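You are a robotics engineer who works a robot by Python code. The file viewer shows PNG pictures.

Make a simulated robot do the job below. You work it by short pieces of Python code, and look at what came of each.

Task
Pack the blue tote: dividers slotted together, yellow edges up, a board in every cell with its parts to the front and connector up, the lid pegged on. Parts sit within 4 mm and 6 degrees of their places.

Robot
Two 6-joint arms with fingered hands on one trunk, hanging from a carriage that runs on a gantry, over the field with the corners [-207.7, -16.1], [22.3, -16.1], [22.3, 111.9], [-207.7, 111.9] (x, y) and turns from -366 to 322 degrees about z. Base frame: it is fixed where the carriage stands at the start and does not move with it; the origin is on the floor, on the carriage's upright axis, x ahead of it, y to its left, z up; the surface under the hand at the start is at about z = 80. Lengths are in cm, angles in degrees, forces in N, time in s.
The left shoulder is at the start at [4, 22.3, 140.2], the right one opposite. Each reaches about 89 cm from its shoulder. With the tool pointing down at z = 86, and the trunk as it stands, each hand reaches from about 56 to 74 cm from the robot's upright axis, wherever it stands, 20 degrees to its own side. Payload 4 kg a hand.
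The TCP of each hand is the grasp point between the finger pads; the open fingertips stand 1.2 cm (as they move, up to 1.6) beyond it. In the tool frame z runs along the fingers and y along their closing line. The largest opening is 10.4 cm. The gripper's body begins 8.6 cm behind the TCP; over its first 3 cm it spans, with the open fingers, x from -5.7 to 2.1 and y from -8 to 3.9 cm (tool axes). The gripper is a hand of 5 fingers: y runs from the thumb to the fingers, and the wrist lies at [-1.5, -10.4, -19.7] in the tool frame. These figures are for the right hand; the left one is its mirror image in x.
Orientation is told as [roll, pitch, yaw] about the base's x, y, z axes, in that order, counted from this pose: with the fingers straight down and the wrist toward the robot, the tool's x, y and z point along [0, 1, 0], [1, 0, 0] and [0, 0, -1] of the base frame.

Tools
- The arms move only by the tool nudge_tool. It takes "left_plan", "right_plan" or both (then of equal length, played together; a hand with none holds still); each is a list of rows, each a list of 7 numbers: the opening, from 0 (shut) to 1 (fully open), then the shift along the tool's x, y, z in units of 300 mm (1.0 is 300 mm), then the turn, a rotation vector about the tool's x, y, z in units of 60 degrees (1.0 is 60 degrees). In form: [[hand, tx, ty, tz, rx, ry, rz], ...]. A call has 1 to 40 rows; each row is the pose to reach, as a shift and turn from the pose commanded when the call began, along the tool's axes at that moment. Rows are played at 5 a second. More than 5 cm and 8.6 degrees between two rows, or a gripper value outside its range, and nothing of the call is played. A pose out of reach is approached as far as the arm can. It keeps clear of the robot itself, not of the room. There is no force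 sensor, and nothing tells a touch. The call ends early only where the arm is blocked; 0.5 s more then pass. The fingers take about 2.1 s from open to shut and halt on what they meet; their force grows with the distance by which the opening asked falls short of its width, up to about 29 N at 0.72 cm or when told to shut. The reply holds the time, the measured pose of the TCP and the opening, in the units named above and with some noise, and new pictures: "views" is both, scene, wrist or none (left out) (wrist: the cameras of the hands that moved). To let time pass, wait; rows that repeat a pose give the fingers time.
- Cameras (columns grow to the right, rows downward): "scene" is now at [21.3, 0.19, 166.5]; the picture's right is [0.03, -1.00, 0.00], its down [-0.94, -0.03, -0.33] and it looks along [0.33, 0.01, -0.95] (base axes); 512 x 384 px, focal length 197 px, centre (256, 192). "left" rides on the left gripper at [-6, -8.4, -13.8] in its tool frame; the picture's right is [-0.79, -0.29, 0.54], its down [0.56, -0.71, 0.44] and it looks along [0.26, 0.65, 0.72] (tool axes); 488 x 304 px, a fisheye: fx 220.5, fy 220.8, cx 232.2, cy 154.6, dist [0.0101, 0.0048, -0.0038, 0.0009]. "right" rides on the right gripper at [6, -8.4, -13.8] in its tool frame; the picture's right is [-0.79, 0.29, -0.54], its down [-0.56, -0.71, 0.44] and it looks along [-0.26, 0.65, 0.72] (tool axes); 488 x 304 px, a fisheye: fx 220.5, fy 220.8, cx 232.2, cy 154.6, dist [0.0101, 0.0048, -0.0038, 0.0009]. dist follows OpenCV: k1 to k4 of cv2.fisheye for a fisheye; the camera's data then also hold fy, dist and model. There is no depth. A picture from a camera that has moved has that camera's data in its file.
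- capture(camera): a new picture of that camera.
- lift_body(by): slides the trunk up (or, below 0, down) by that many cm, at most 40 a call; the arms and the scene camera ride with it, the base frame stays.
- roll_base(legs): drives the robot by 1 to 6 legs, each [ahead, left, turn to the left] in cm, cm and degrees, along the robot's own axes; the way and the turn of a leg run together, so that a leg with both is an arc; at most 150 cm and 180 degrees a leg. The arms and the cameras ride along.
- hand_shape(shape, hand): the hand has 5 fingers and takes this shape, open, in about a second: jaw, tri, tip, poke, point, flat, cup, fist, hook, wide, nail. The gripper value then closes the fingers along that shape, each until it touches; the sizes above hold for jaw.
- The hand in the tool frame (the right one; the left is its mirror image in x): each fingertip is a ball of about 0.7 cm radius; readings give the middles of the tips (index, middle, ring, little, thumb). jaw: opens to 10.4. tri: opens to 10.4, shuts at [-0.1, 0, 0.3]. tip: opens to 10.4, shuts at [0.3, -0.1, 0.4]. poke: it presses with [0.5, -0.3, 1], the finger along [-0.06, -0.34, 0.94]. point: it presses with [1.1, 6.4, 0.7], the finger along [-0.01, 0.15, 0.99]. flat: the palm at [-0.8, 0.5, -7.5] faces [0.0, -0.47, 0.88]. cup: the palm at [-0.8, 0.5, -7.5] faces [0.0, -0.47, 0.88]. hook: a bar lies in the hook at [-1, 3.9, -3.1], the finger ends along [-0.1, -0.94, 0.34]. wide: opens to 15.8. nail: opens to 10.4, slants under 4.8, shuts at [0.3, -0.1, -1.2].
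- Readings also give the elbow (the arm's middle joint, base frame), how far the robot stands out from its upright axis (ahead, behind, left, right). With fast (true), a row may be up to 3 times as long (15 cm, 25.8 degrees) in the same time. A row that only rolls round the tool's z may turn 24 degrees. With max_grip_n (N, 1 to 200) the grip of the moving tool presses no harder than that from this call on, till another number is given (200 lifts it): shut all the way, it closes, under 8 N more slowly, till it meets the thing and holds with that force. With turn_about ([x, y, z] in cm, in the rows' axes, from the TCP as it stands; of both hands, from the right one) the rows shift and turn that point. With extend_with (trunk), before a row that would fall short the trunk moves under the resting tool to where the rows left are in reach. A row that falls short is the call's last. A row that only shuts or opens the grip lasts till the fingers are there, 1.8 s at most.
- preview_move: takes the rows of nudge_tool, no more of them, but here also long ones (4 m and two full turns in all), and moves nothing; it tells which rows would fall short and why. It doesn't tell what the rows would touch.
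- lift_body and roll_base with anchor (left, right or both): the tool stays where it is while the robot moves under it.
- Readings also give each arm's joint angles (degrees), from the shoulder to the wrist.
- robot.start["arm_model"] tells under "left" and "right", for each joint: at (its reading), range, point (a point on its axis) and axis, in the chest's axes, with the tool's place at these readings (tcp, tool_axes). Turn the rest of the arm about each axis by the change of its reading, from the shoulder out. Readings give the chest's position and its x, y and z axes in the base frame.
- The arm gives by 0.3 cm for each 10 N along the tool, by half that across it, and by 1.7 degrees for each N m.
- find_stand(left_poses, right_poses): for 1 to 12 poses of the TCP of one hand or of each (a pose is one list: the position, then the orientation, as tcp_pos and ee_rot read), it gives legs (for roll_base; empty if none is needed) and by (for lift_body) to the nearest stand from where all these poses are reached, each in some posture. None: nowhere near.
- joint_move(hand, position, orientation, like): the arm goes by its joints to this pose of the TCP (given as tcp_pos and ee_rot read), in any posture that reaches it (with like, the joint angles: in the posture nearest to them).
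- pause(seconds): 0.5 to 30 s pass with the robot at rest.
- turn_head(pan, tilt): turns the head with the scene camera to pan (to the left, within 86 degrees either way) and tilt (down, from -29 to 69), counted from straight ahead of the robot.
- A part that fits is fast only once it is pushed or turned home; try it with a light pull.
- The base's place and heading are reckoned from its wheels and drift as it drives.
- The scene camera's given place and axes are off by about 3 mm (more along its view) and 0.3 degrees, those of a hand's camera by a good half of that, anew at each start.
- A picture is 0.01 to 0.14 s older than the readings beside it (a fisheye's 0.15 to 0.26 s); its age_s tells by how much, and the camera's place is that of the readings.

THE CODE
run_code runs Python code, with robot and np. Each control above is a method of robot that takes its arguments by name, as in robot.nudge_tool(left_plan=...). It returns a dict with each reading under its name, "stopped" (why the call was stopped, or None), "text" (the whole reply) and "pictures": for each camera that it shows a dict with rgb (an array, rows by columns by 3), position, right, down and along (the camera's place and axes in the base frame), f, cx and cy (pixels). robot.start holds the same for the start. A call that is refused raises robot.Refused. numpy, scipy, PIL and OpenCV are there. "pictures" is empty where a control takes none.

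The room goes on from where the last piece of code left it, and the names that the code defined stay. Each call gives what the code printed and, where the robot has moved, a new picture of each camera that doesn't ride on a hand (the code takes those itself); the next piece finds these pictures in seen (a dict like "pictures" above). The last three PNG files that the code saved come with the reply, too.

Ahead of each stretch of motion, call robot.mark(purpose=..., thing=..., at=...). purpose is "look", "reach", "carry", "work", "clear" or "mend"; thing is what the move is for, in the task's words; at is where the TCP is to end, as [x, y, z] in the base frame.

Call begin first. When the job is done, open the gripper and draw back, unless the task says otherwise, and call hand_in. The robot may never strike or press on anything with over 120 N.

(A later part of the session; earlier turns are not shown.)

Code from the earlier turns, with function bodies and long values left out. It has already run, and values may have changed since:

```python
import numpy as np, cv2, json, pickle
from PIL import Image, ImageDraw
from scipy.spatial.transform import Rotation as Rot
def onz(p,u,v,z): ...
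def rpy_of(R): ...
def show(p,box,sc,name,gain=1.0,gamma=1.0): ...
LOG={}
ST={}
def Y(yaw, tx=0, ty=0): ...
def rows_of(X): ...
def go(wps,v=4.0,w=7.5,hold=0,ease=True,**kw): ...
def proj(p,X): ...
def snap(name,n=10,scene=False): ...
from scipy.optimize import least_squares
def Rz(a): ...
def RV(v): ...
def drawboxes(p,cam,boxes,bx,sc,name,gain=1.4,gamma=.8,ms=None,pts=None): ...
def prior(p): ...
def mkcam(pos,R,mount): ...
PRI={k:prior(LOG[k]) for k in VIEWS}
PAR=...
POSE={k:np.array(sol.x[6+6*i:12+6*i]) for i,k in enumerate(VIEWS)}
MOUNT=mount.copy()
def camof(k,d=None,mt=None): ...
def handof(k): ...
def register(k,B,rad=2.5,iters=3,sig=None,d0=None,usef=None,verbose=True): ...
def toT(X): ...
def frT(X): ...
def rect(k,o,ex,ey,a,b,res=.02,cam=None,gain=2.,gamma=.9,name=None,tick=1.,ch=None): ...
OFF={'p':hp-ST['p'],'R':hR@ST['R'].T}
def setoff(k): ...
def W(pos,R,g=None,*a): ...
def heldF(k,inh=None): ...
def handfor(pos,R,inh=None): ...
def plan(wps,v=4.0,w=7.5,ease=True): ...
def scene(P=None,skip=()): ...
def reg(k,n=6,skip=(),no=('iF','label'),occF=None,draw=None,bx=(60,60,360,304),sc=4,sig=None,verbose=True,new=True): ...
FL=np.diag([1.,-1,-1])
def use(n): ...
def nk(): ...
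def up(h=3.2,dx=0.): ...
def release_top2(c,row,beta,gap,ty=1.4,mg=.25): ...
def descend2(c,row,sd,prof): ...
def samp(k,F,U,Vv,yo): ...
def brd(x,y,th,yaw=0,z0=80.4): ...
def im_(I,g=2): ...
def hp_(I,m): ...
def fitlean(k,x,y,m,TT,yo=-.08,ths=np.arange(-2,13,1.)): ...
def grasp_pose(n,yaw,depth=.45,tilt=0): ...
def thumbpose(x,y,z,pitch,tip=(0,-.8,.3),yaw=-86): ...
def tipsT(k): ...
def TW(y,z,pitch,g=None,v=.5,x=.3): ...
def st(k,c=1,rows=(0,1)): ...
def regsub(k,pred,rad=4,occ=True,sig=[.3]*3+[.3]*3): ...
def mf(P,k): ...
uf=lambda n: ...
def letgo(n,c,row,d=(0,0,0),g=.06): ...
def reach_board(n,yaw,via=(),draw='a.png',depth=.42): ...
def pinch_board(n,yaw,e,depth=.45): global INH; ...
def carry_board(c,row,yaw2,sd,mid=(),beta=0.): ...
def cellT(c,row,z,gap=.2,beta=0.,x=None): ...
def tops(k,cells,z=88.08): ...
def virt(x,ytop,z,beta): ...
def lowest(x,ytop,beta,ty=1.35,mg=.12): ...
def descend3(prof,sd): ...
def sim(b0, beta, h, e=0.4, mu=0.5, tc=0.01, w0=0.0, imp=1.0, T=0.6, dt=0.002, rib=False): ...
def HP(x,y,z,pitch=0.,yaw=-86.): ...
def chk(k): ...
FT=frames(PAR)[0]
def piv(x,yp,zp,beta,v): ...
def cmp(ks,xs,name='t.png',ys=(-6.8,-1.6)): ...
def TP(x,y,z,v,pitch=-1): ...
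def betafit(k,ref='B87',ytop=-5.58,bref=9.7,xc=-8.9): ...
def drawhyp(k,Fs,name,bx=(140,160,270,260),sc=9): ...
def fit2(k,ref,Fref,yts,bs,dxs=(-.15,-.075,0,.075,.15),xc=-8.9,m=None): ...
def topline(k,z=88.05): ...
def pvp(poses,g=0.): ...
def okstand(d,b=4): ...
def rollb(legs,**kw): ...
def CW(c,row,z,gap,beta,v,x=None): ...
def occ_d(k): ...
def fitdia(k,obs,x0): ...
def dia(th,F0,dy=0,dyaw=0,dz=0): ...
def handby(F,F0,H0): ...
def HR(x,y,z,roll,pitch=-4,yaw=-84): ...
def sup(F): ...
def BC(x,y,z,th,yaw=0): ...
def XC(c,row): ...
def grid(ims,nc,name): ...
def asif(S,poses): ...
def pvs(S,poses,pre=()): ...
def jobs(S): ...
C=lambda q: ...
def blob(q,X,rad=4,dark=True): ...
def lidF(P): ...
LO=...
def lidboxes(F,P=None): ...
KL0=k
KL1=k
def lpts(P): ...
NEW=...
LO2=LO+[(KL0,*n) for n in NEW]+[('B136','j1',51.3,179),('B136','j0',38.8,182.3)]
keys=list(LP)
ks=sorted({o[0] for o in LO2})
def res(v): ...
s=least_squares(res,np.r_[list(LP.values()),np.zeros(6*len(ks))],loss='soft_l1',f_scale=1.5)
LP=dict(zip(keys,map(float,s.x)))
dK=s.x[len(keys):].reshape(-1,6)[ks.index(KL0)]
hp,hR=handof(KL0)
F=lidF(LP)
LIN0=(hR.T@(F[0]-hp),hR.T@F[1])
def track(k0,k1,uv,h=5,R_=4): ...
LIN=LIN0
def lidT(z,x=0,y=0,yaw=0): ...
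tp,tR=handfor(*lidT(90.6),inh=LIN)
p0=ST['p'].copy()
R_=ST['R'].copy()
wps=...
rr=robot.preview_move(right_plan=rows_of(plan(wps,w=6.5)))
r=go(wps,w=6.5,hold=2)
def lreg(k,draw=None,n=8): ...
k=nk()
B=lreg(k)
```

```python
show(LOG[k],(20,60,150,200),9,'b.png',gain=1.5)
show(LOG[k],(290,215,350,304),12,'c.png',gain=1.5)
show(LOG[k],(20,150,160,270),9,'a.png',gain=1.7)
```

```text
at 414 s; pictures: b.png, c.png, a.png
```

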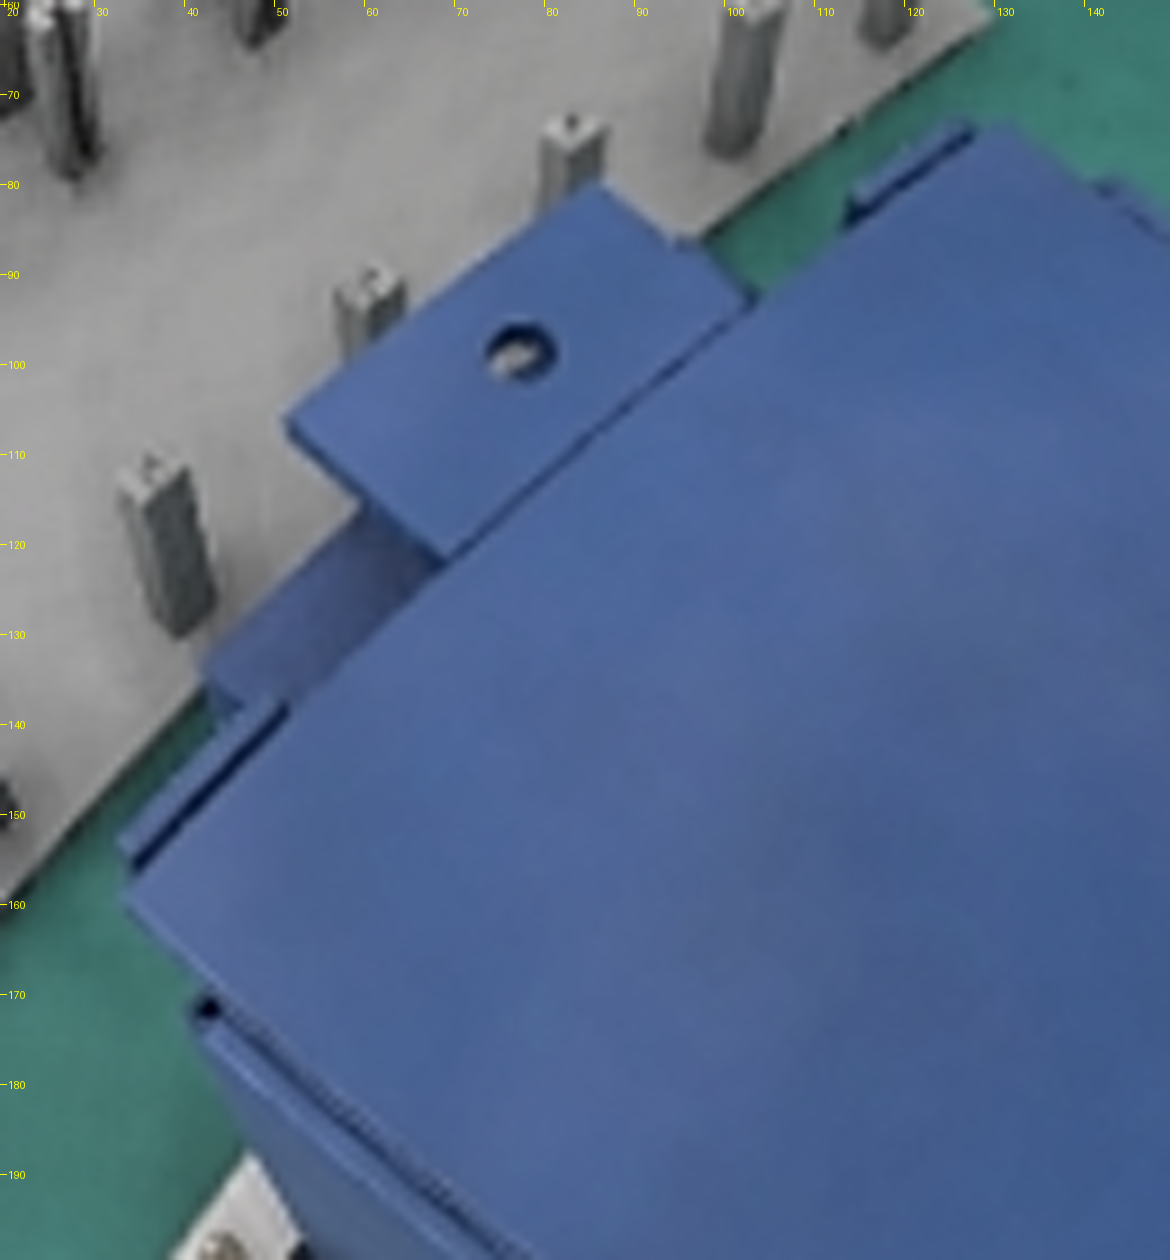

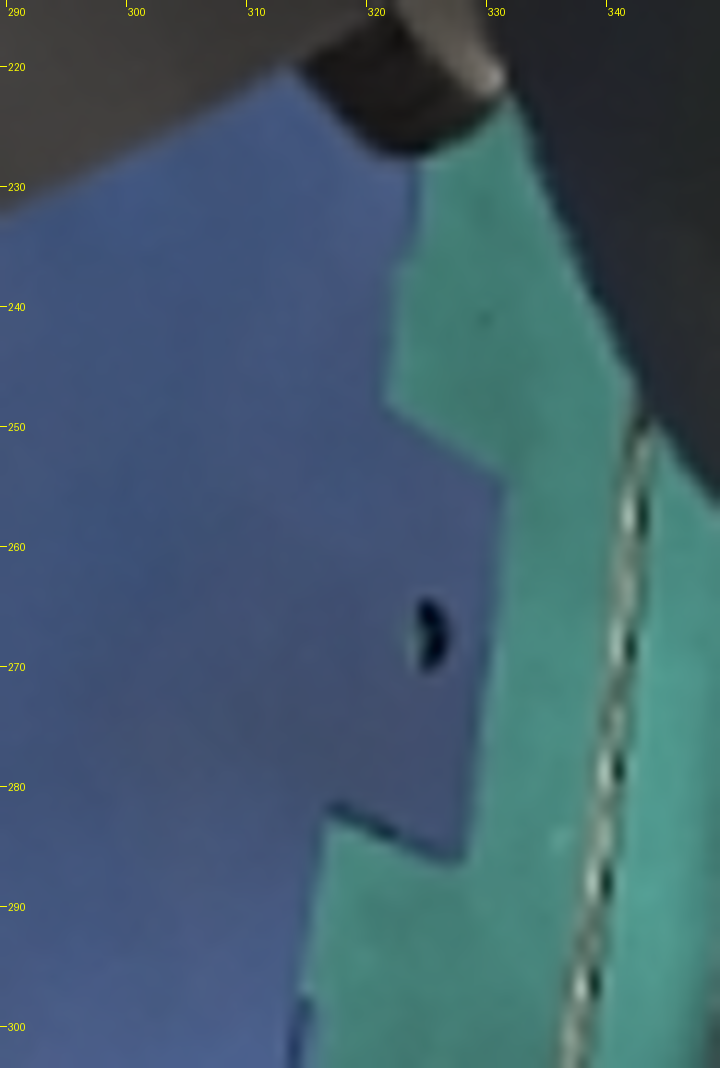

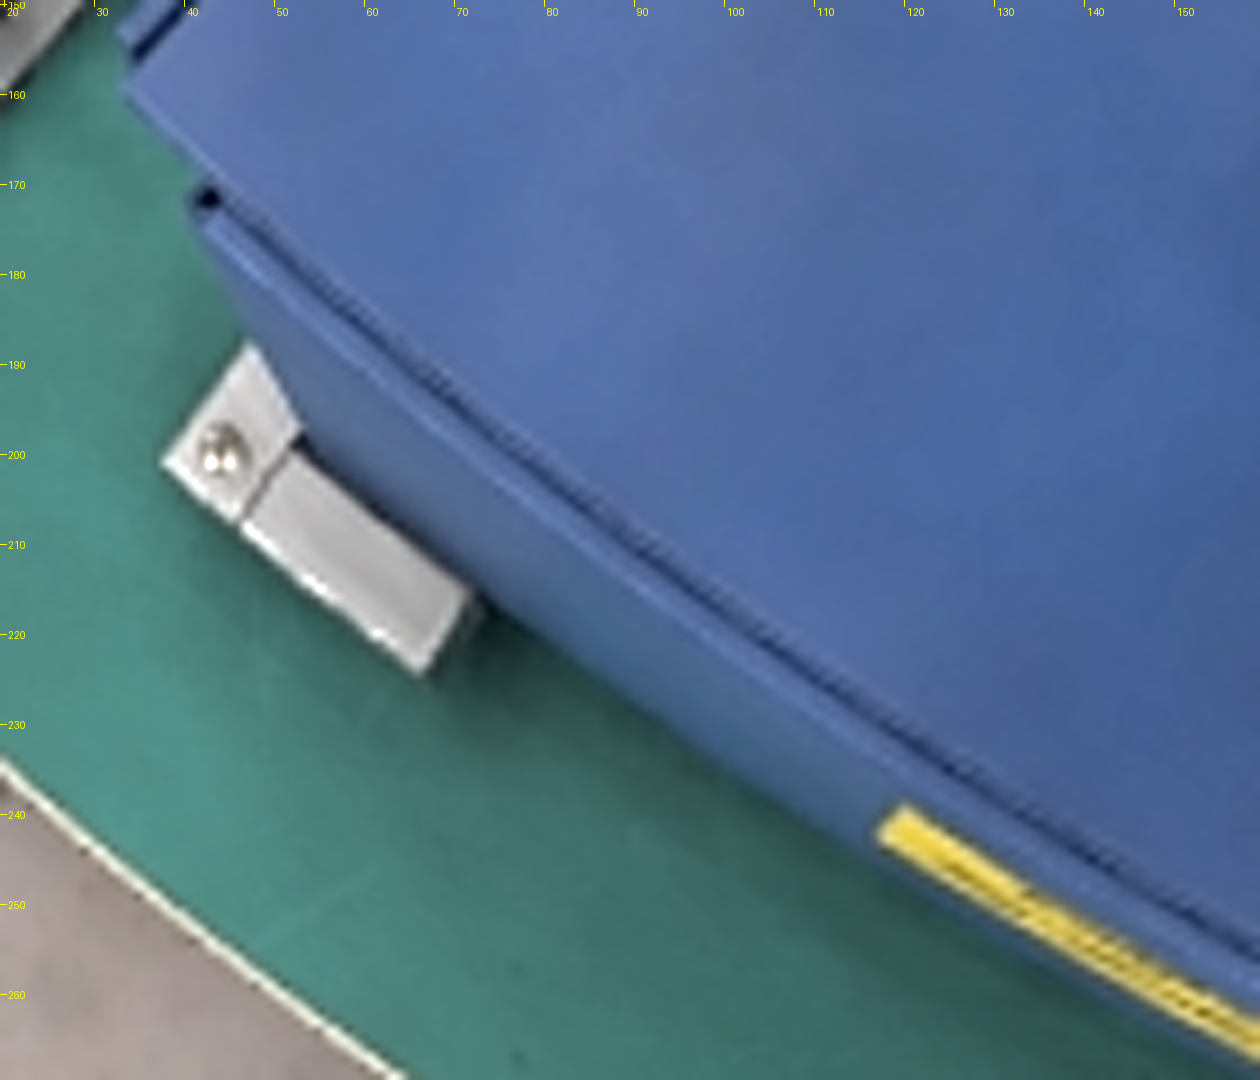

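```python
REF={n:np.array((u,w)) for n,u,w in NEW}; T_=lpts(LP); camH=lambda: mkcam(np.zeros(3),np.eye(3),MOUNT)
BIAS={n:proj(camH(),LIN0[0]+LIN0[1]@T_[n])[0]-REF[n] for n in REF}
def fitlid(obs,L0=None):
    L0=L0 or LIN0; piv=np.array([0,0,.9])
    def mk(d): R=L0[1]@RV(d[3:]); return L0[0]+L0[1]@(d[:3]+piv)-R@piv,R
    def res(d):
        L=mk(d); return np.r_[np.concatenate([(proj(camH(),L[0]+L[1]@T_[n])[0]-BIAS[n]-uv)/(.2 if n in('hp','hm') else .35) for n,uv in obs.items()]),d[:3]/[.05,.06,.06]]
    s=least_squares(res,np.zeros(6),loss='soft_l1',f_scale=1.5); print('lid d',s.x,'+-',np.sqrt(np.diag(np.linalg.inv(s.jac.T@s.jac))),'rms',np.sqrt(np.mean(s.fun**2)).round(2)); return mk(s.x)
OBS=dict(hp=(77.4,98.7),hm=(325.3,267.3),cp=(130.7,72.6),cp2=(33,159.3),tp=(85.7,79.3),tp2=(51,105.7),rp=(103,92.3),rp2=(68.8,121.5),tm=(331.7,254.3),tm2=(328.2,285.3),rm=(321.8,248.3),rm2=(317.2,281.3),s=(143.3,78.7),s2=(42,174.5),k1=(32.7,153.3),j1=(126.3,72.2),j0=(114.3,80.7))
LIN=fitlid(OBS); KL2=k
def lrep(k):
    F=heldF(k,LIN); print('lid',toT(F[0]),Rot.from_matrix(FT[1].T@F[1]).as_euler('xyz',degrees=True),'skirt bottoms',[toT(F[0]+F[1]@[sx*12.2,sy*6.17,-1.07]).round(2) for sx in(1,-1) for sy in(1,-1)])
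lrep(k)
for nm,X,uv in(('tab',[PAR['Lx']+PAR['tabx'],PAR['taby'],88.68],(41.7,133.5)),('rim',[PAR['Lx'],PAR['Ly'],88.68],(40,172.5)),('tab2',[PAR['Lx']+PAR['tabx'],-PAR['taby'],88.68],(96.5,86))): print(nm,proj(camof(k),frT(X))[0],uv,toT(onz(camof(k),*uv,88.68)))
B={a:b for a,b in scene().items() if a[0]=='t' or a in('label','rack','brack')}; B.update(lidboxes(heldF(k,LIN)))
drawboxes(LOG[k],camof(k),B,(20,60,160,250),8,'a.png',gain=1.6)
drawboxes(LOG[k],camof(k),B,(140,210,350,304),7,'b.png',gain=1.6)
```

```text
lid d [-0.02 -0.01  0.01  1.22 -0.39 -0.84] +- [0.03 0.01 0.02 0.27 0.13 0.07] rms 0.66
lid [ 0.01  0.18 90.57] [ 1.24 -0.39 -1.03] skirt bottoms [array([12.33,  6.15, 89.72]), array([12.11, -6.19, 89.45]), array([-12.07,   6.59,  89.55]), array([-12.29,  -5.75,  89.28])]
tab [ 40.57 134.13] (41.7, 133.5) [15.67  3.41 88.68]
rim [ 38.29 172.84] (40, 172.5) [13.44  5.87 88.68]
tab2 [94.28 85.81] (96.5, 86) [15.53 -3.65 88.68]
at 414 s; pictures: a.png, b.png
```

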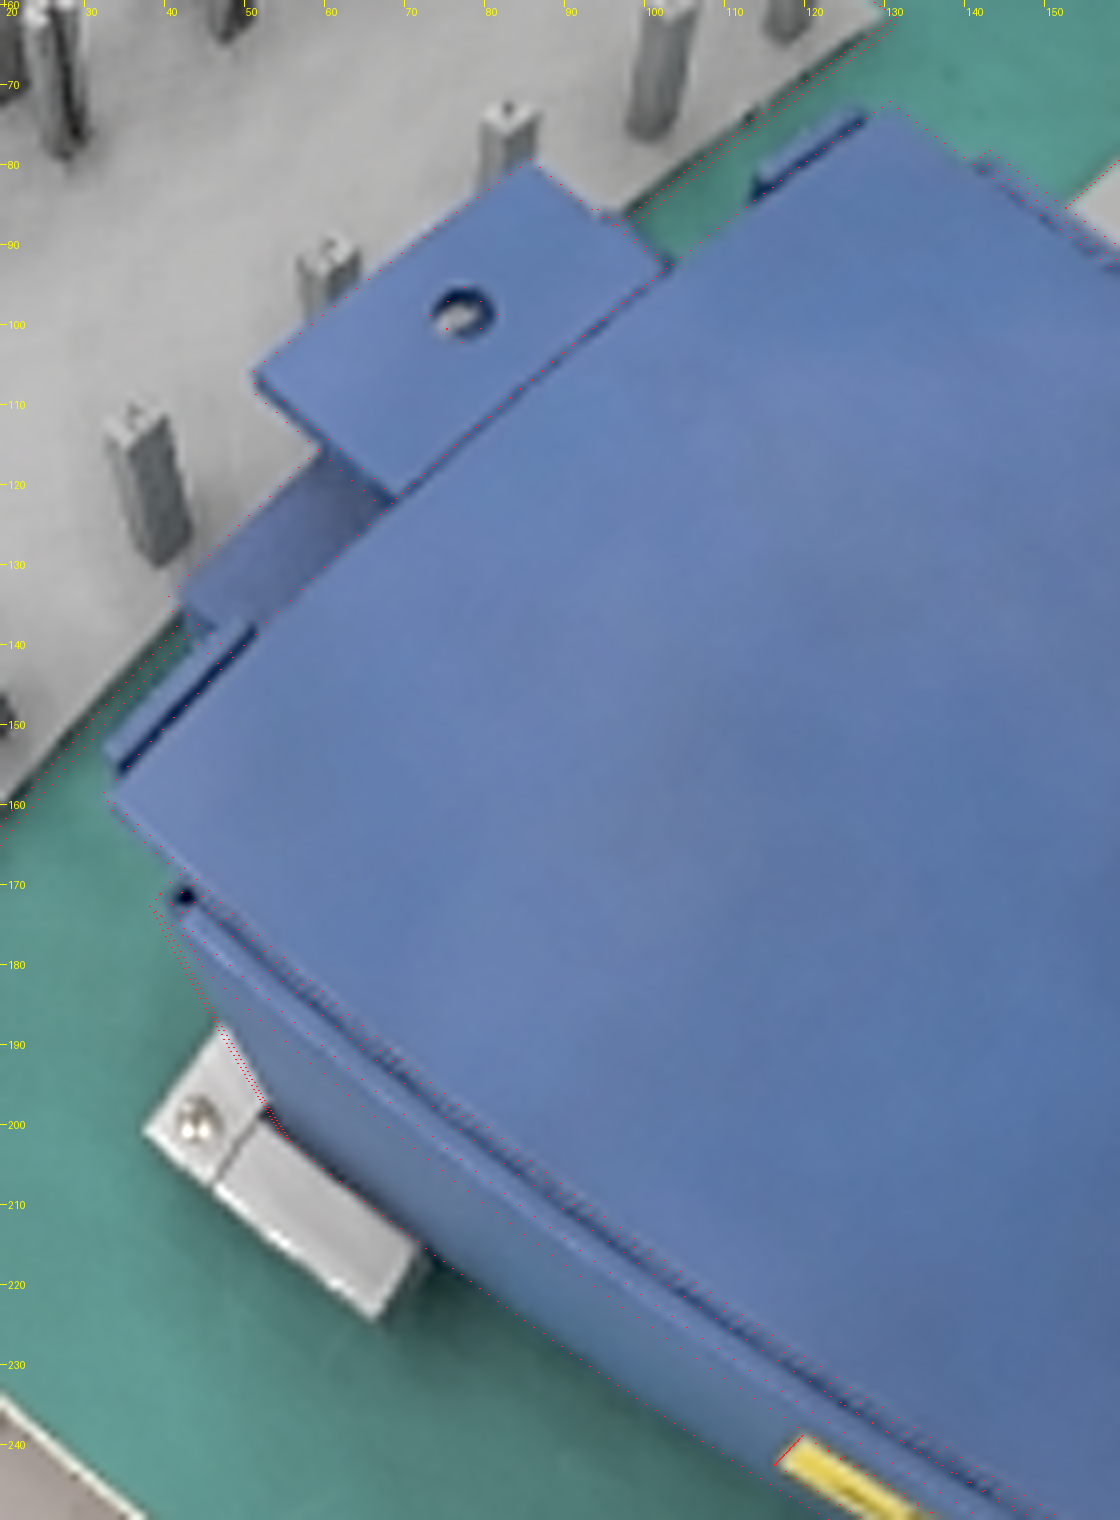

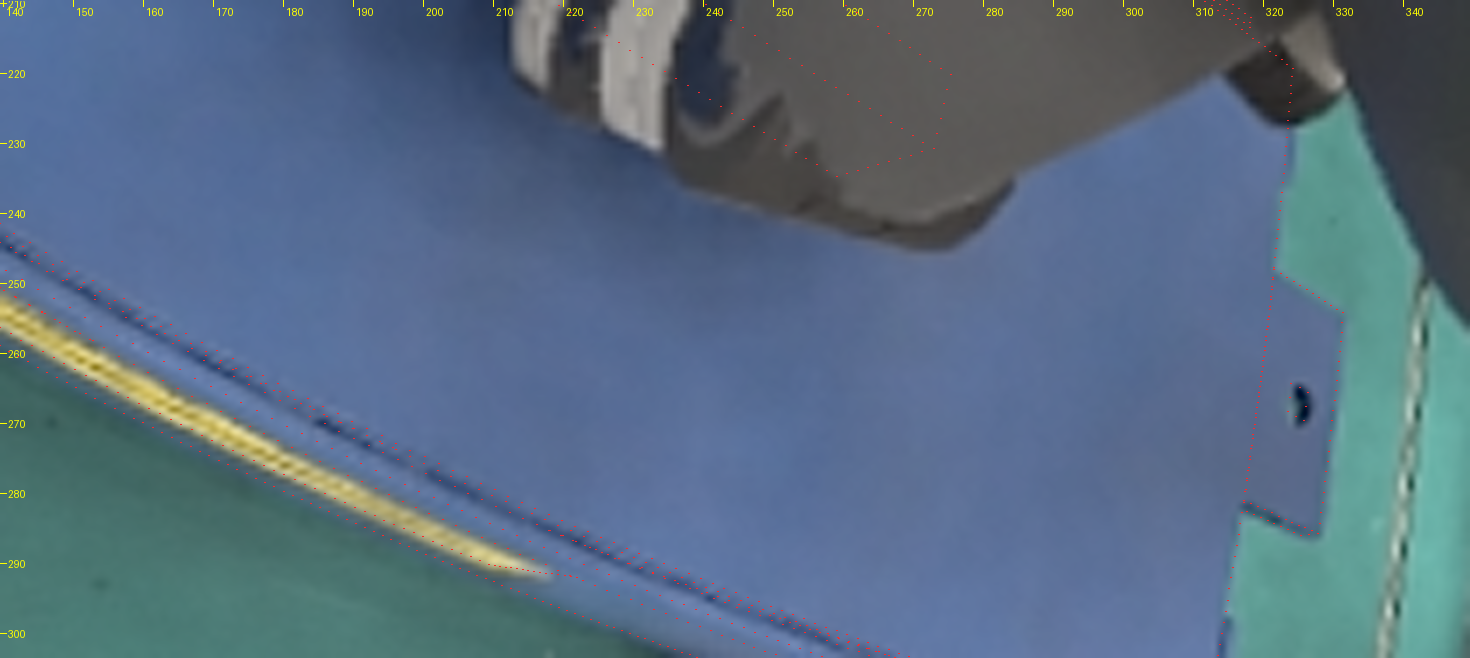

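```python
OFF['p']=np.array([.08,-.2,-.07]); OFF['R']=RV([-.18,-.31,-.05])
r=go([W(*handfor(*lidT(90.02,-.05,-.08,-.1),inh=LIN),None,.35)],w=1,hold=2,ease=False)
def lidobs(k,k0=None,O=None):
    k0=k0 or KL2; O=O or OBS; out={}
    for n,uv in O.items():
        q,sc=track(k0,k,uv,h=3 if n not in('hp','hm') else 5,R_=5)
        if sc>.88: out[n]=q
    print({n:np.round(q-O[n],1).tolist() for n,q in out.items()}); return out
k=nk(); B=lreg(k); LIN=fitlid(lidobs(k)); lrep(k)
B={a:b for a,b in scene().items() if a[0]=='t' or a in('label','rack','brack')}; B.update(lidboxes(heldF(k,LIN)))
drawboxes(LOG[k],camof(k),B,(20,60,160,250),8,'a.png',gain=1.6)
```

```text
t 415.0 rows 4 stopped None | at [39.04 -0.11 91.26] [ -0.33  -1.54 -88.23] err [-0.   -0.05 -0.04] [-0.44 -0.44 -0.06] gap 0.76 chest 150.1
B140 n 111 med 0.14 hand [39.07 -0.17 91.23] [ -0.46  -1.21 -88.11] | minus cmd [ 0.03 -0.11 -0.07] [-0.12 -0.3   0.05]
{'hm': [-0.1, 0.0], 'cp': [0.1, -0.1], 'cp2': [0.0, -0.1], 'tp': [0.0, -0.1], 'tp2': [0.1, 0.1], 'rp2': [0.0, 0.0], 'tm': [0.1, 0.0], 'tm2': [0.0, 0.0], 'rm': [1.0, 1.0], 's': [-0.1, 0.0], 'j1': [0.1, -0.2], 'j0': [0.1, -0.1]}
lid d [-0.   -0.01  0.01  1.08 -0.27 -0.91] +- [0.03 0.01 0.02 0.3  0.16 0.09] rms 0.86
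lid [-0.08  0.02 90.02] [-0.08  0.12 -0.07] skirt bottoms [array([12.12,  6.17, 88.92]), array([12.11, -6.17, 88.94]), array([-12.28,   6.2 ,  88.97]), array([-12.29,  -6.14,  88.99])]
at 415 s; pictures: scene, a.png
```

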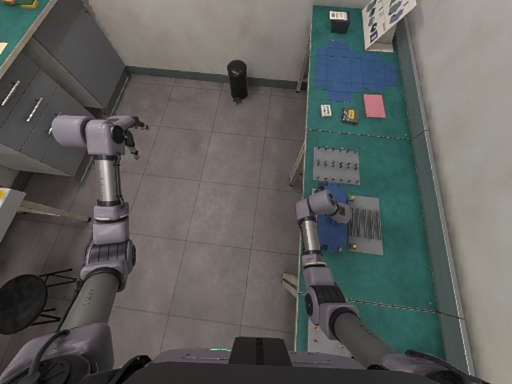

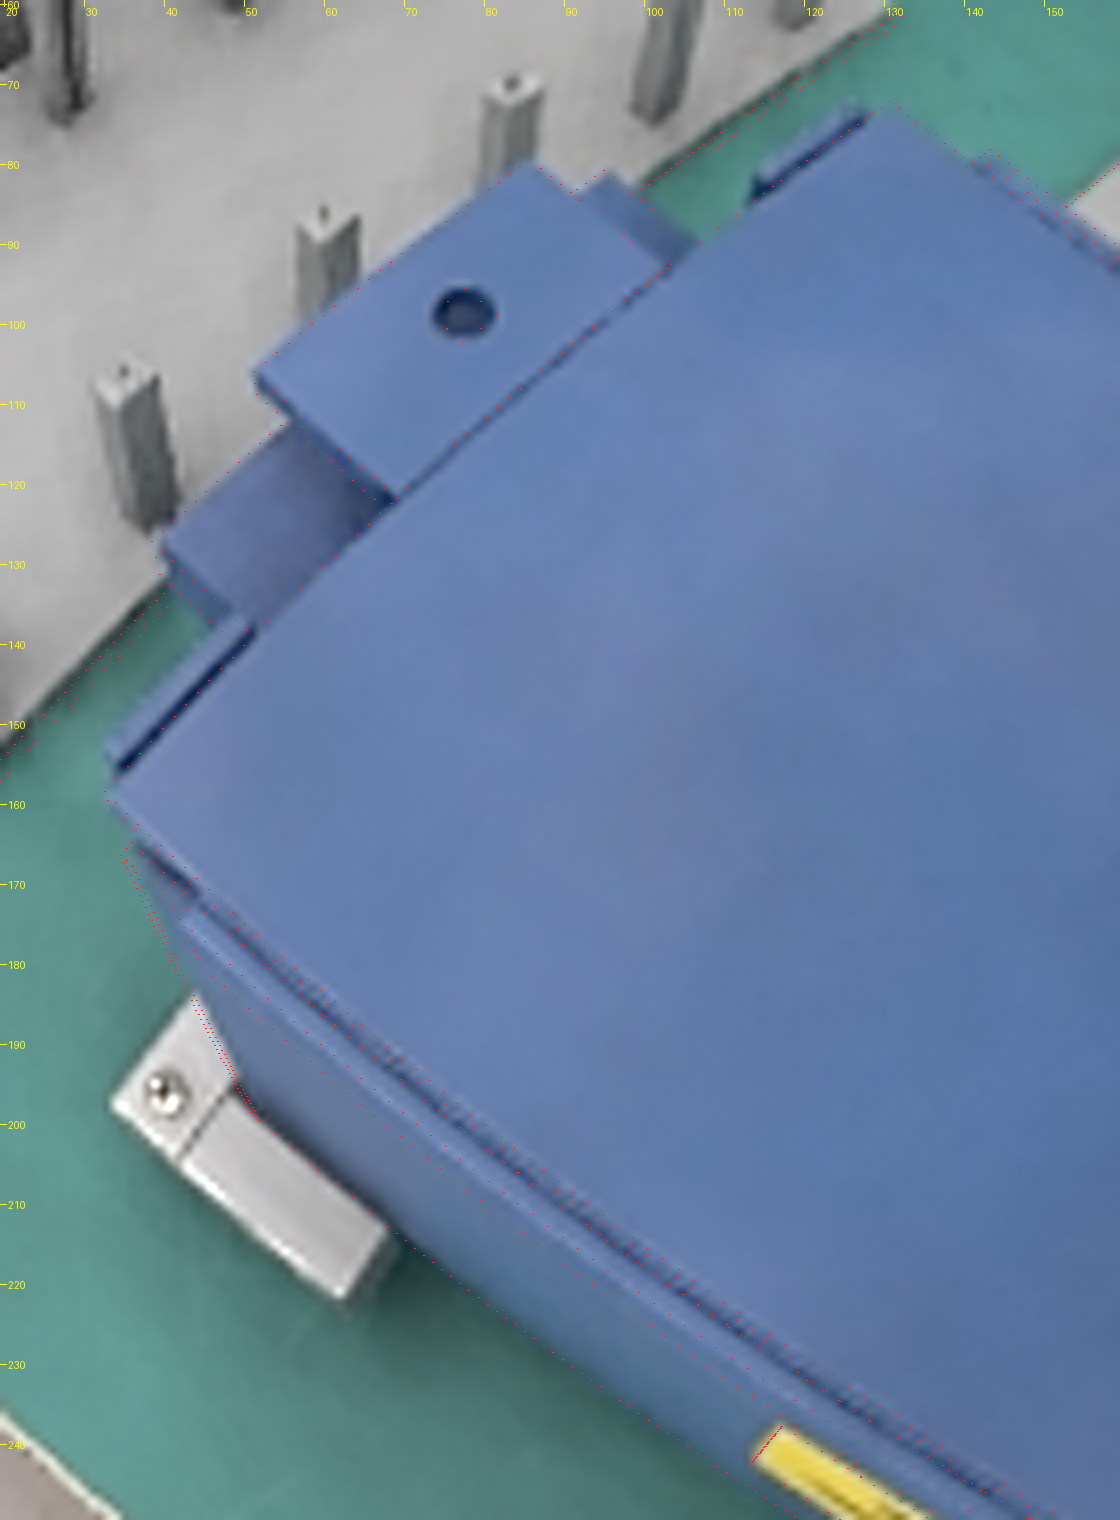

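```python
for uv in((39.7,127.7),(96,81),(36,165.3)): print(toT(onz(camof(k),*uv,88.68)))
r=go([(ST['p']+[.03,-.1,-.15],ST['R'],None,.2),(ST['p']+[.03,-.1,-.7],ST['R'],None,.25)],hold=2,ease=False)
k=nk(); B=lreg(k); L_=LIN; LIN=fitlid(lidobs(k)); lrep(k); print(LOG[k]['tips'][[0,1,4]])
B={a:b for a,b in scene().items() if a[0]=='t' or a in('label','rack','brack')}; B.update(lidboxes(heldF(k,LIN)))
drawboxes(LOG[k],camof(k),B,(20,60,160,250),7,'a.png',gain=1.6)
```

```text
[15.6   3.48 88.68]
[15.63 -3.57 88.68]
[13.51  5.85 88.68]
t 416.2 rows 5 stopped None | at [39.01 -0.48 90.45] [ -0.29  -1.37 -88.24] err [-0.05 -0.31 -0.16] [-0.26 -0.47 -0.07] gap 0.71 chest 150.1
B141 n 115 med 0.13 hand [39.07 -0.41 90.53] [ -0.39  -1.49 -88.24] | minus cmd [ 0.   -0.25 -0.07] [-0.39 -0.38 -0.08]
{'hm': [-0.2, 0.2], 'cp': [-0.9, 3.1], 'cp2': [-1.1, -2.5], 'tp': [-1.8, 1.0], 'tp2': [-0.5, -1.0], 'rp2': [-0.4, -1.1], 'tm': [-0.9, 0.5], 'tm2': [0.9, 0.1], 's': [-2.1, 3.0], 's2': [-1.6, -2.1], 'j1': [-0.7, 2.2], 'j0': [-0.8, 1.9]}
lid d [-0.02 -0.03  0.02  4.94 -0.48 -0.81] +- [0.03 0.01 0.02 0.31 0.15 0.09] rms 1.03
lid [-0.09 -0.19 89.33] [ 3.51 -0.14 -0.11] skirt bottoms [array([12.12,  6.01, 88.67]), array([12.1 , -6.31, 87.92]), array([-12.28,   6.06,  88.61]), array([-12.3 ,  -6.26,  87.86])]
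[[ 0.59  1.11  0.47]
 [-1.01  0.92  0.38]
 [ 0.02 -1.17  0.19]]
at 416 s; pictures: scene, a.png
```

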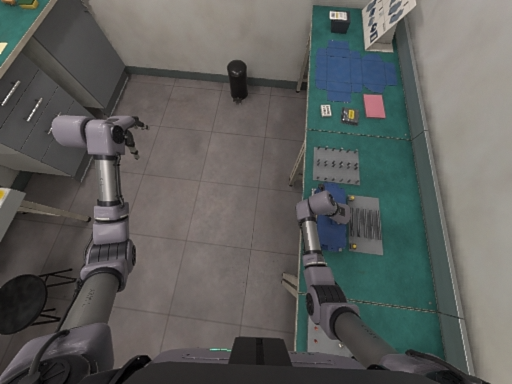

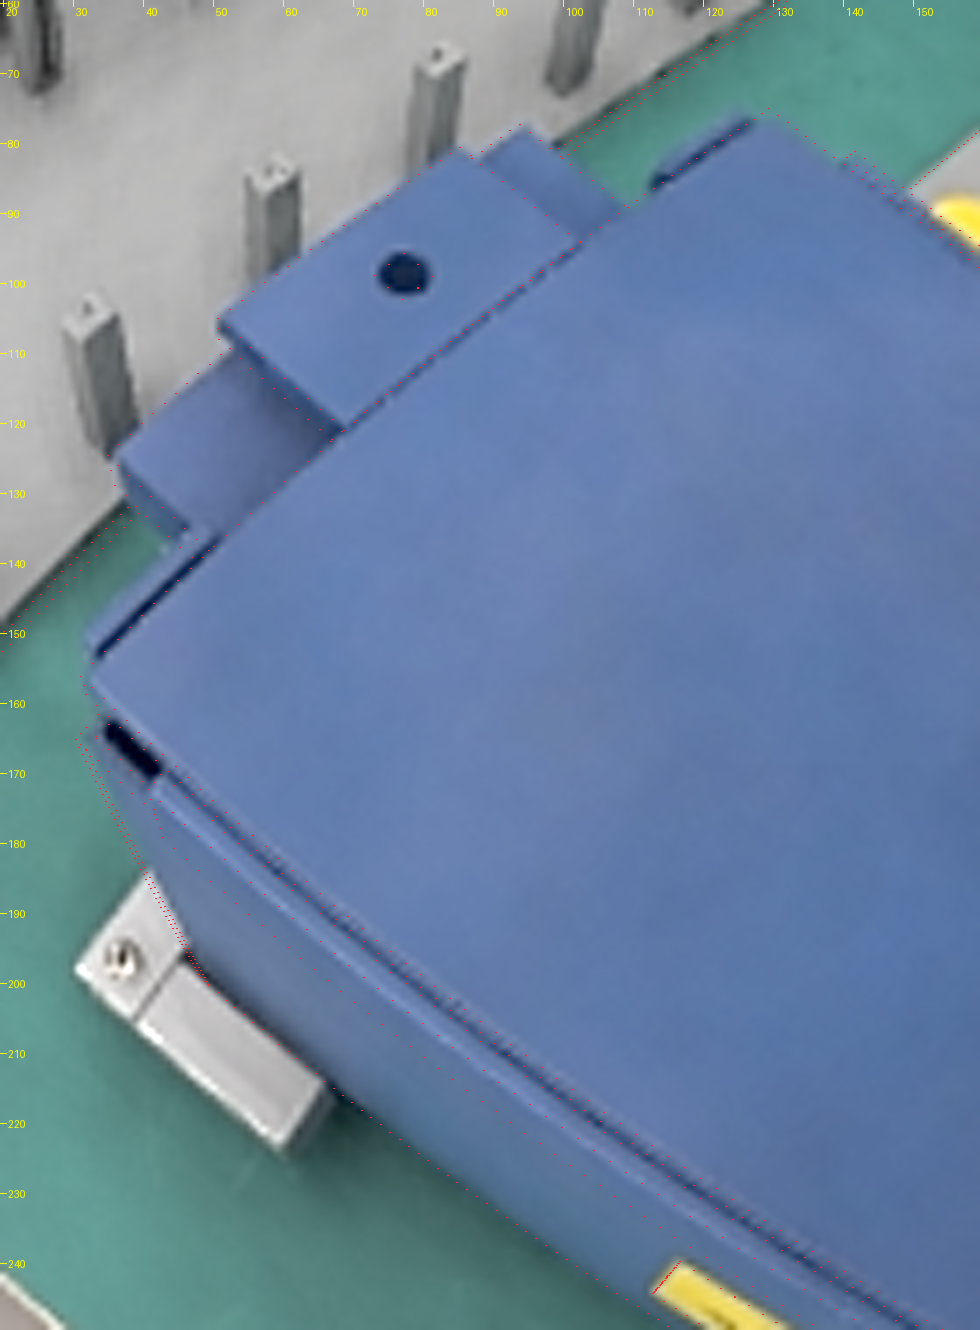

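```python
r=go([(ST['p']+[.02,.24,0],ST['R'],None,.13)],hold=2,ease=False)
k=nk(); B=lreg(k); LIN=fitlid(lidobs(k)); lrep(k); print(LOG[k]['tips'][[0,1,4]])
B={a:b for a,b in scene().items() if a[0]=='t' or a in('label','rack','brack')}; B.update(lidboxes(heldF(k,LIN)))
drawboxes(LOG[k],camof(k),B,(20,60,160,250),7,'a.png',gain=1.6)
```

```text
t 417.1 rows 4 stopped None | at [39.18 -0.21 90.37] [ -0.31  -1.49 -88.25] err [ 0.09 -0.28 -0.24] [-0.39 -0.46 -0.09] gap 0.72 chest 150.1
B142 n 116 med 0.12 hand [39.18 -0.18 90.36] [ -0.44  -1.56 -88.2 ] | minus cmd [ 0.09 -0.25 -0.25] [-0.46 -0.33 -0.04]
{'hm': [-0.6, 0.2], 'cp': [-0.1, 1.6], 'cp2': [-0.5, -1.6], 'tp': [0.1, 0.1], 'tp2': [0.0, -0.6], 'rp2': [0.1, -1.0], 'tm': [-0.2, 0.6], 'tm2': [0.1, 0.4], 's': [-0.6, 1.6], 'j1': [0.0, 1.1], 'j0': [-0.1, 0.6]}
lid d [-0.01 -0.03 -0.01  3.13 -0.45 -0.97] +- [0.03 0.01 0.02 0.31 0.17 0.1 ] rms 0.67
lid [ 0.02  0.01 89.13] [ 1.62 -0.07 -0.22] skirt bottoms [array([12.24,  6.16, 88.25]), array([12.2 , -6.17, 87.9 ]), array([-12.16,   6.26,  88.22]), array([-12.2 ,  -6.08,  87.87])]
[[ 0.59  1.11  0.47]
 [-1.01  0.92  0.38]
 [ 0.02 -1.17  0.19]]
at 417 s; pictures: scene, a.png
```

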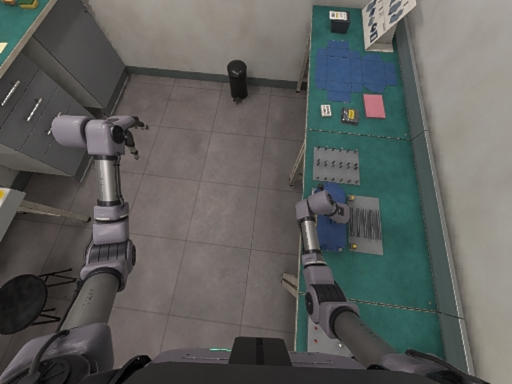

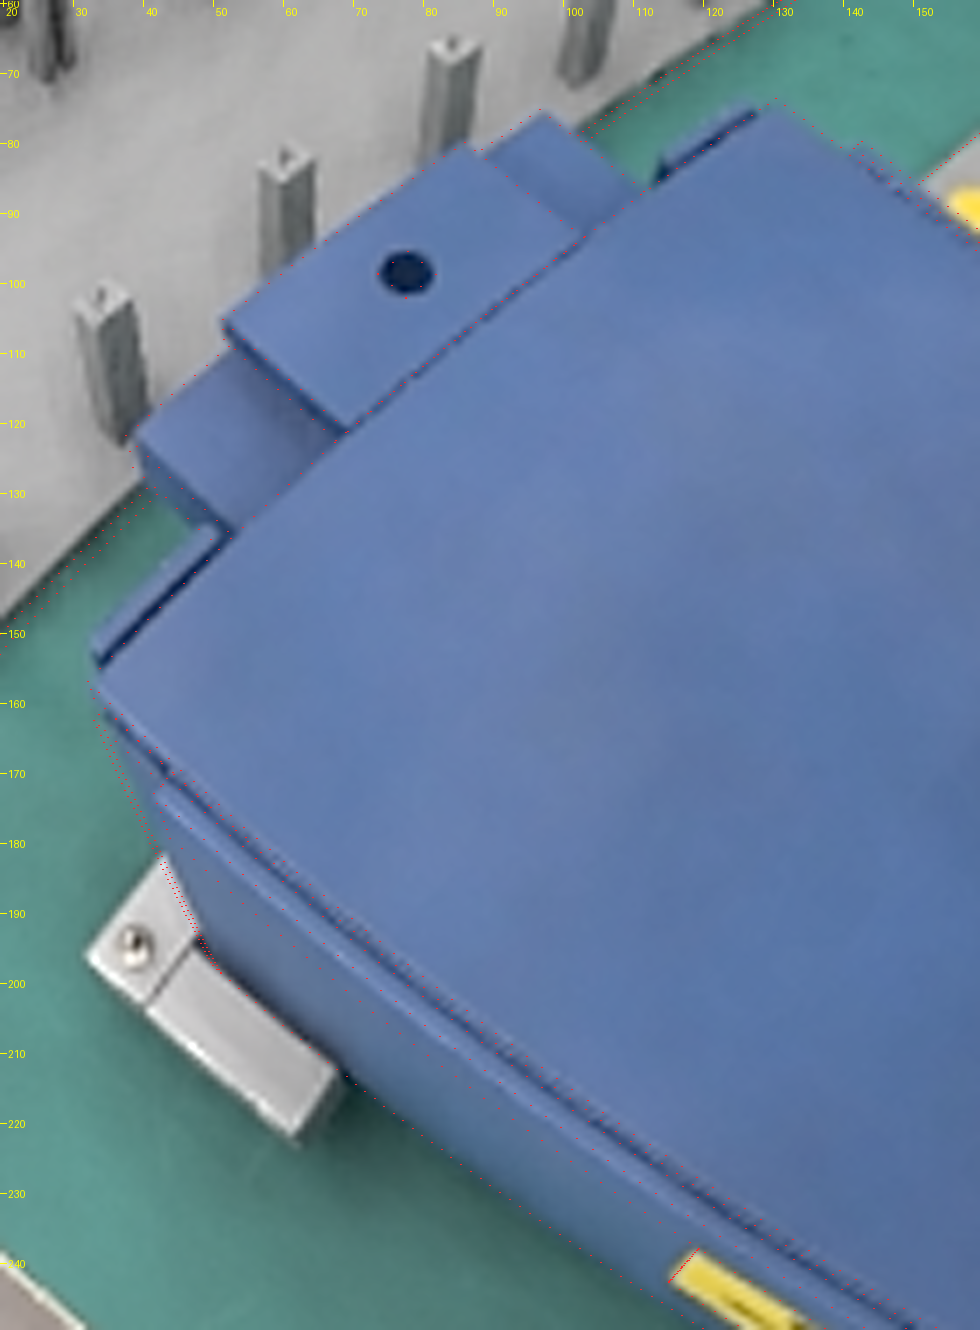

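```python
robot.mark(purpose='work',thing='lid',at=list(map(float,ST['p']+[0,0,-.45])))
r=go([(ST['p']+[-.04,0,-.5],ST['R'],None,.25)],hold=2,ease=False)
k=nk(); B=lreg(k); LIN=fitlid(lidobs(k)); lrep(k); print(LOG[k]['tips'][[0,1,4]])
B={a:b for a,b in scene().items() if a[0]=='t' or a in('label','rack','brack')}; B.update(lidboxes(heldF(k,LIN)))
drawboxes(LOG[k],camof(k),B,(20,60,160,250),7,'a.png',gain=1.6); show(LOG[k],(290,215,350,304),12,'c.png',gain=1.5)
```

```text
t 418.0 rows 4 stopped None | at [39.22 -0.23 90.1 ] [ -0.25  -1.65 -88.04] err [ 0.18 -0.31  0.  ] [-0.54 -0.52  0.12] gap 0.69 chest 150.11
B143 n 115 med 0.15 hand [39.21 -0.16 90.12] [ -0.37  -1.71 -88.17] | minus cmd [ 0.16 -0.24  0.02] [-0.61 -0.41 -0.01]
{'hm': [0.0, 0.4], 'cp': [0.2, 0.2], 'cp2': [0.1, -0.6], 'tp': [0.6, -0.9], 'tp2': [0.2, -0.1], 'rp2': [0.4, -0.6], 's': [0.0, 0.1], 'j1': [0.4, 0.0], 'j0': [0.4, -0.1]}
lid d [-0.01 -0.01  0.01  1.39 -0.3  -1.04] +- [0.03 0.02 0.02 0.34 0.18 0.11] rms 0.75
lid [ 0.06  0.02 88.92] [-0.26 -0.02 -0.26] skirt bottoms [array([12.29,  6.13, 87.82]), array([12.23, -6.21, 87.88]), array([-12.11,   6.24,  87.81]), array([-12.17,  -6.1 ,  87.87])]
[[ 0.64  1.01  0.48]
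 [-1.01  0.92  0.38]
 [ 0.02 -1.17  0.19]]
at 418 s; pictures: scene, a.png, c.png
```

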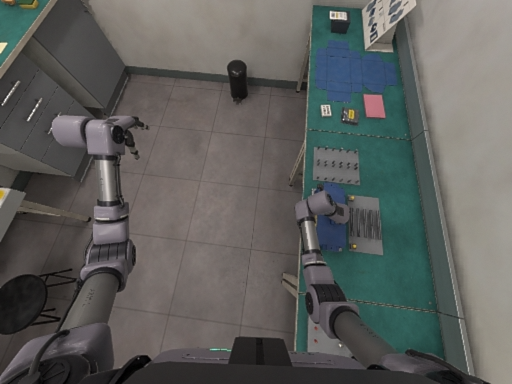

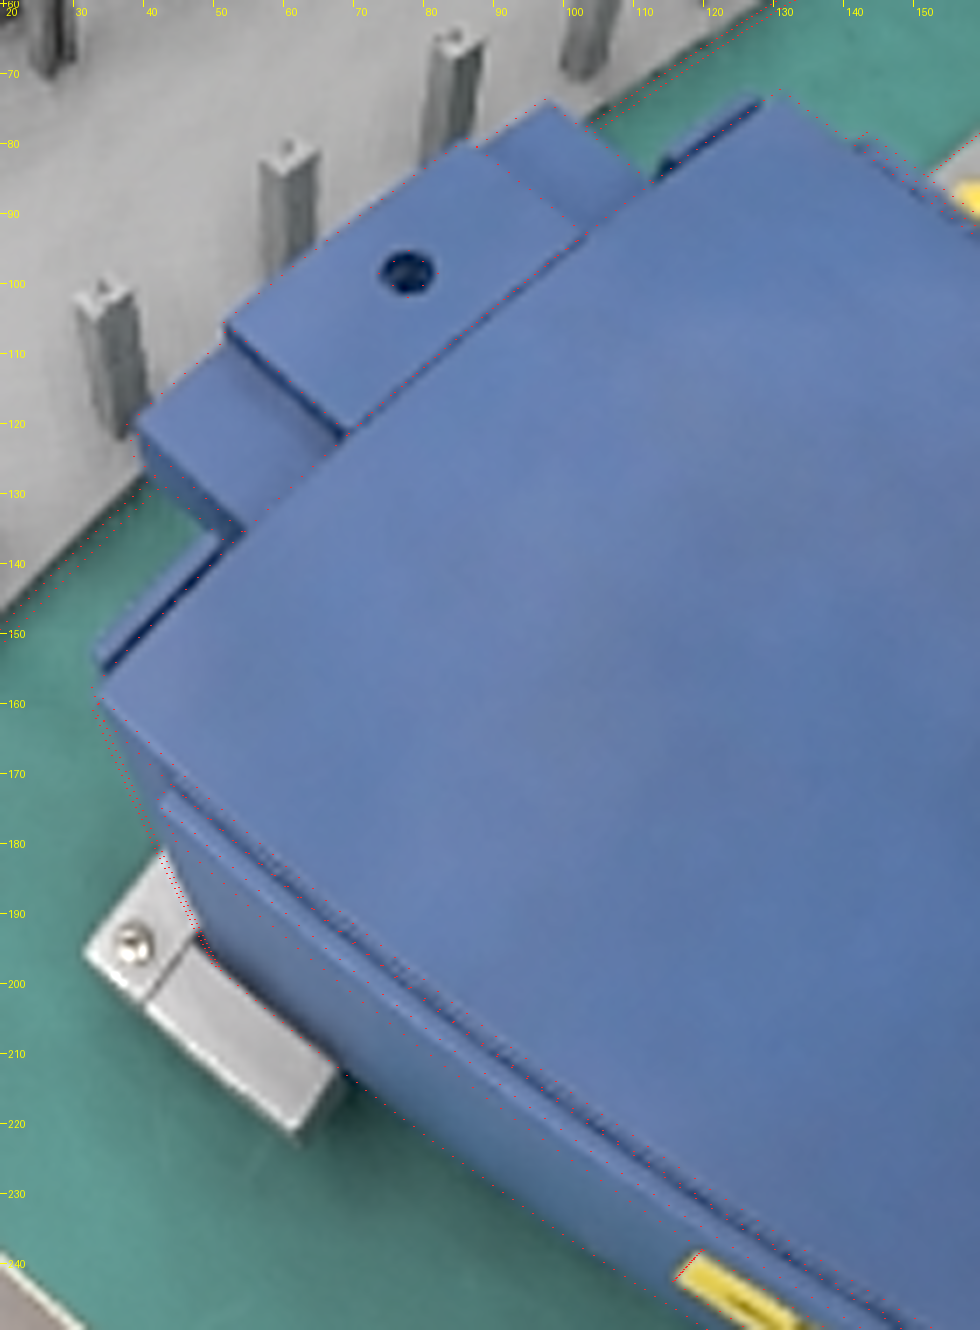

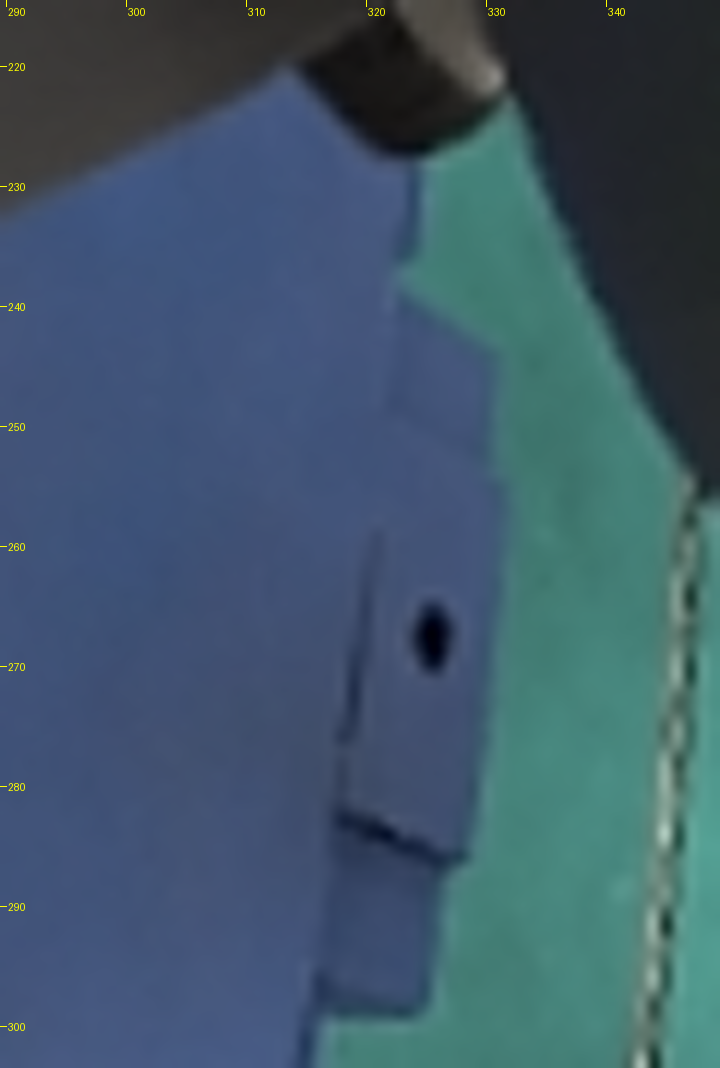

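```python
ims=[]
for z in(88.68,88.96):
    for xs in((12.5,16.5),(-16.5,-12.5)): ims.append(rect(k,frT([0,0,z]),FT[1][:,0],FT[1][:,1],xs,(-4.5,4.5),res=.01,gain=2.,tick=.5)[0])
grid(ims,4,'t.png')
```

```text
at 418 s; pictures: t.png
```

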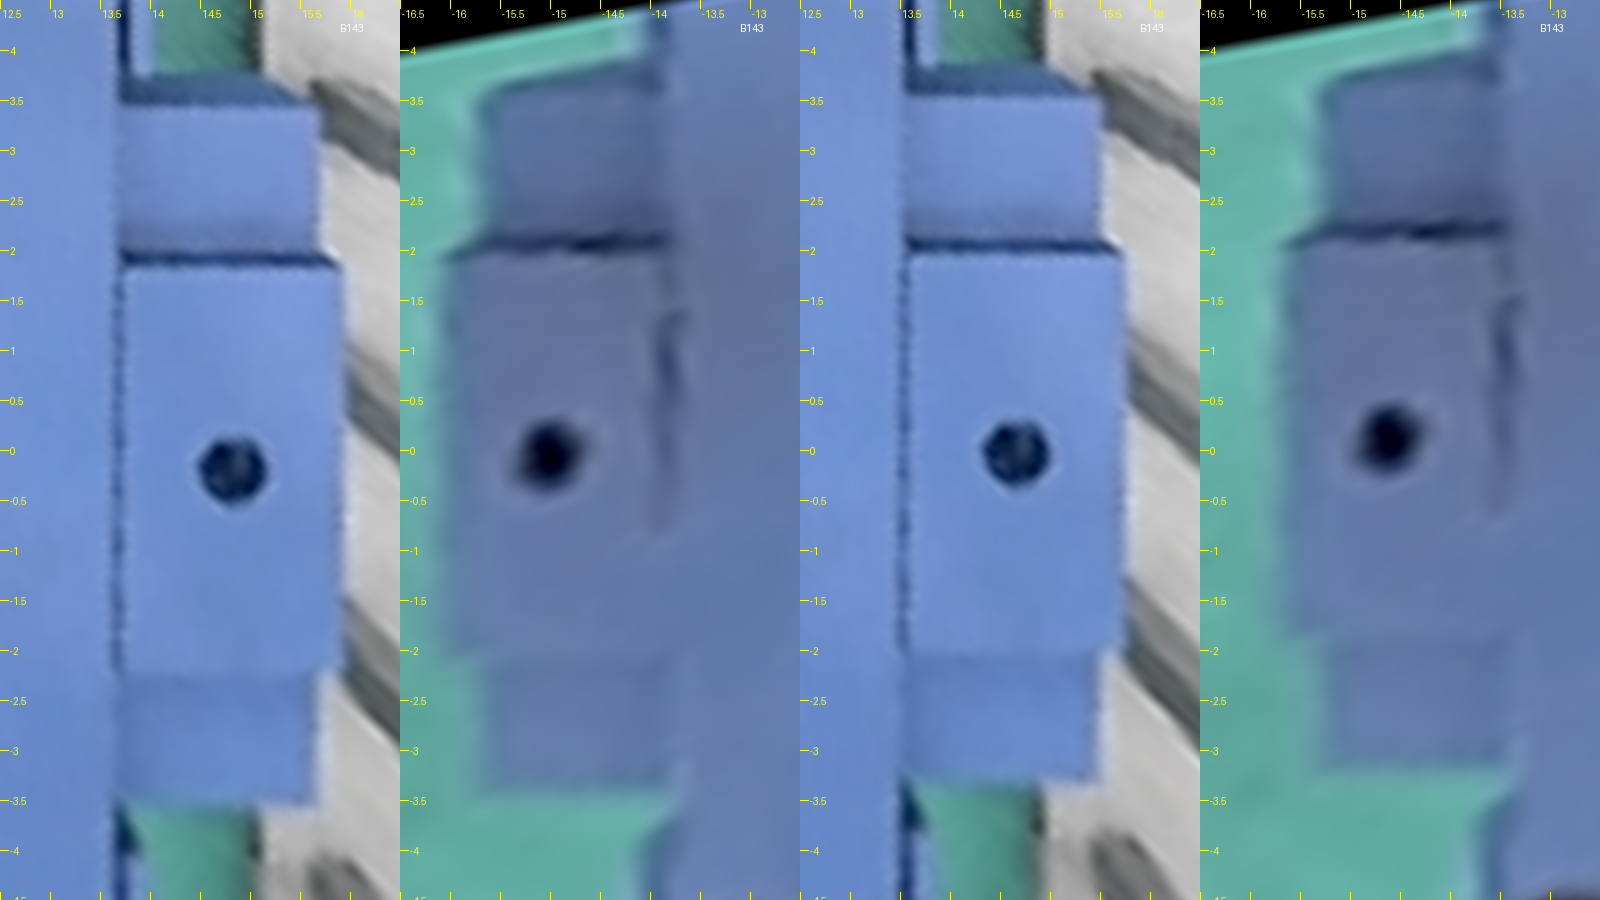

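```python
def crop(q,X,h=18,sc=14,gain=1.2):
    u=proj(camof(q),X)[0]; x0,y0=int(u[0])-h,int(u[1])-h; x0=int(np.clip(x0,0,488-2*h)); y0=int(np.clip(y0,0,304-2*h)); im=show(LOG[q],(x0,y0,x0+2*h,y0+2*h),sc,None,gain=gain)
    ImageDraw.Draw(im).text((200,30),q+' '+str(camof(q)['position'].round(0)),fill=(255,0,0)); return im
P1=np.array([50.8,-12.85,82.3]); P2=np.array([26.8,-12.75,82.3])
grid([crop('B131',P1),crop('B94',P1),crop('B137',P1),crop('B98',P2),crop('B136',P2),crop('B131',P2)],3,'t.png')
```

```text
at 418 s; pictures: t.png
```

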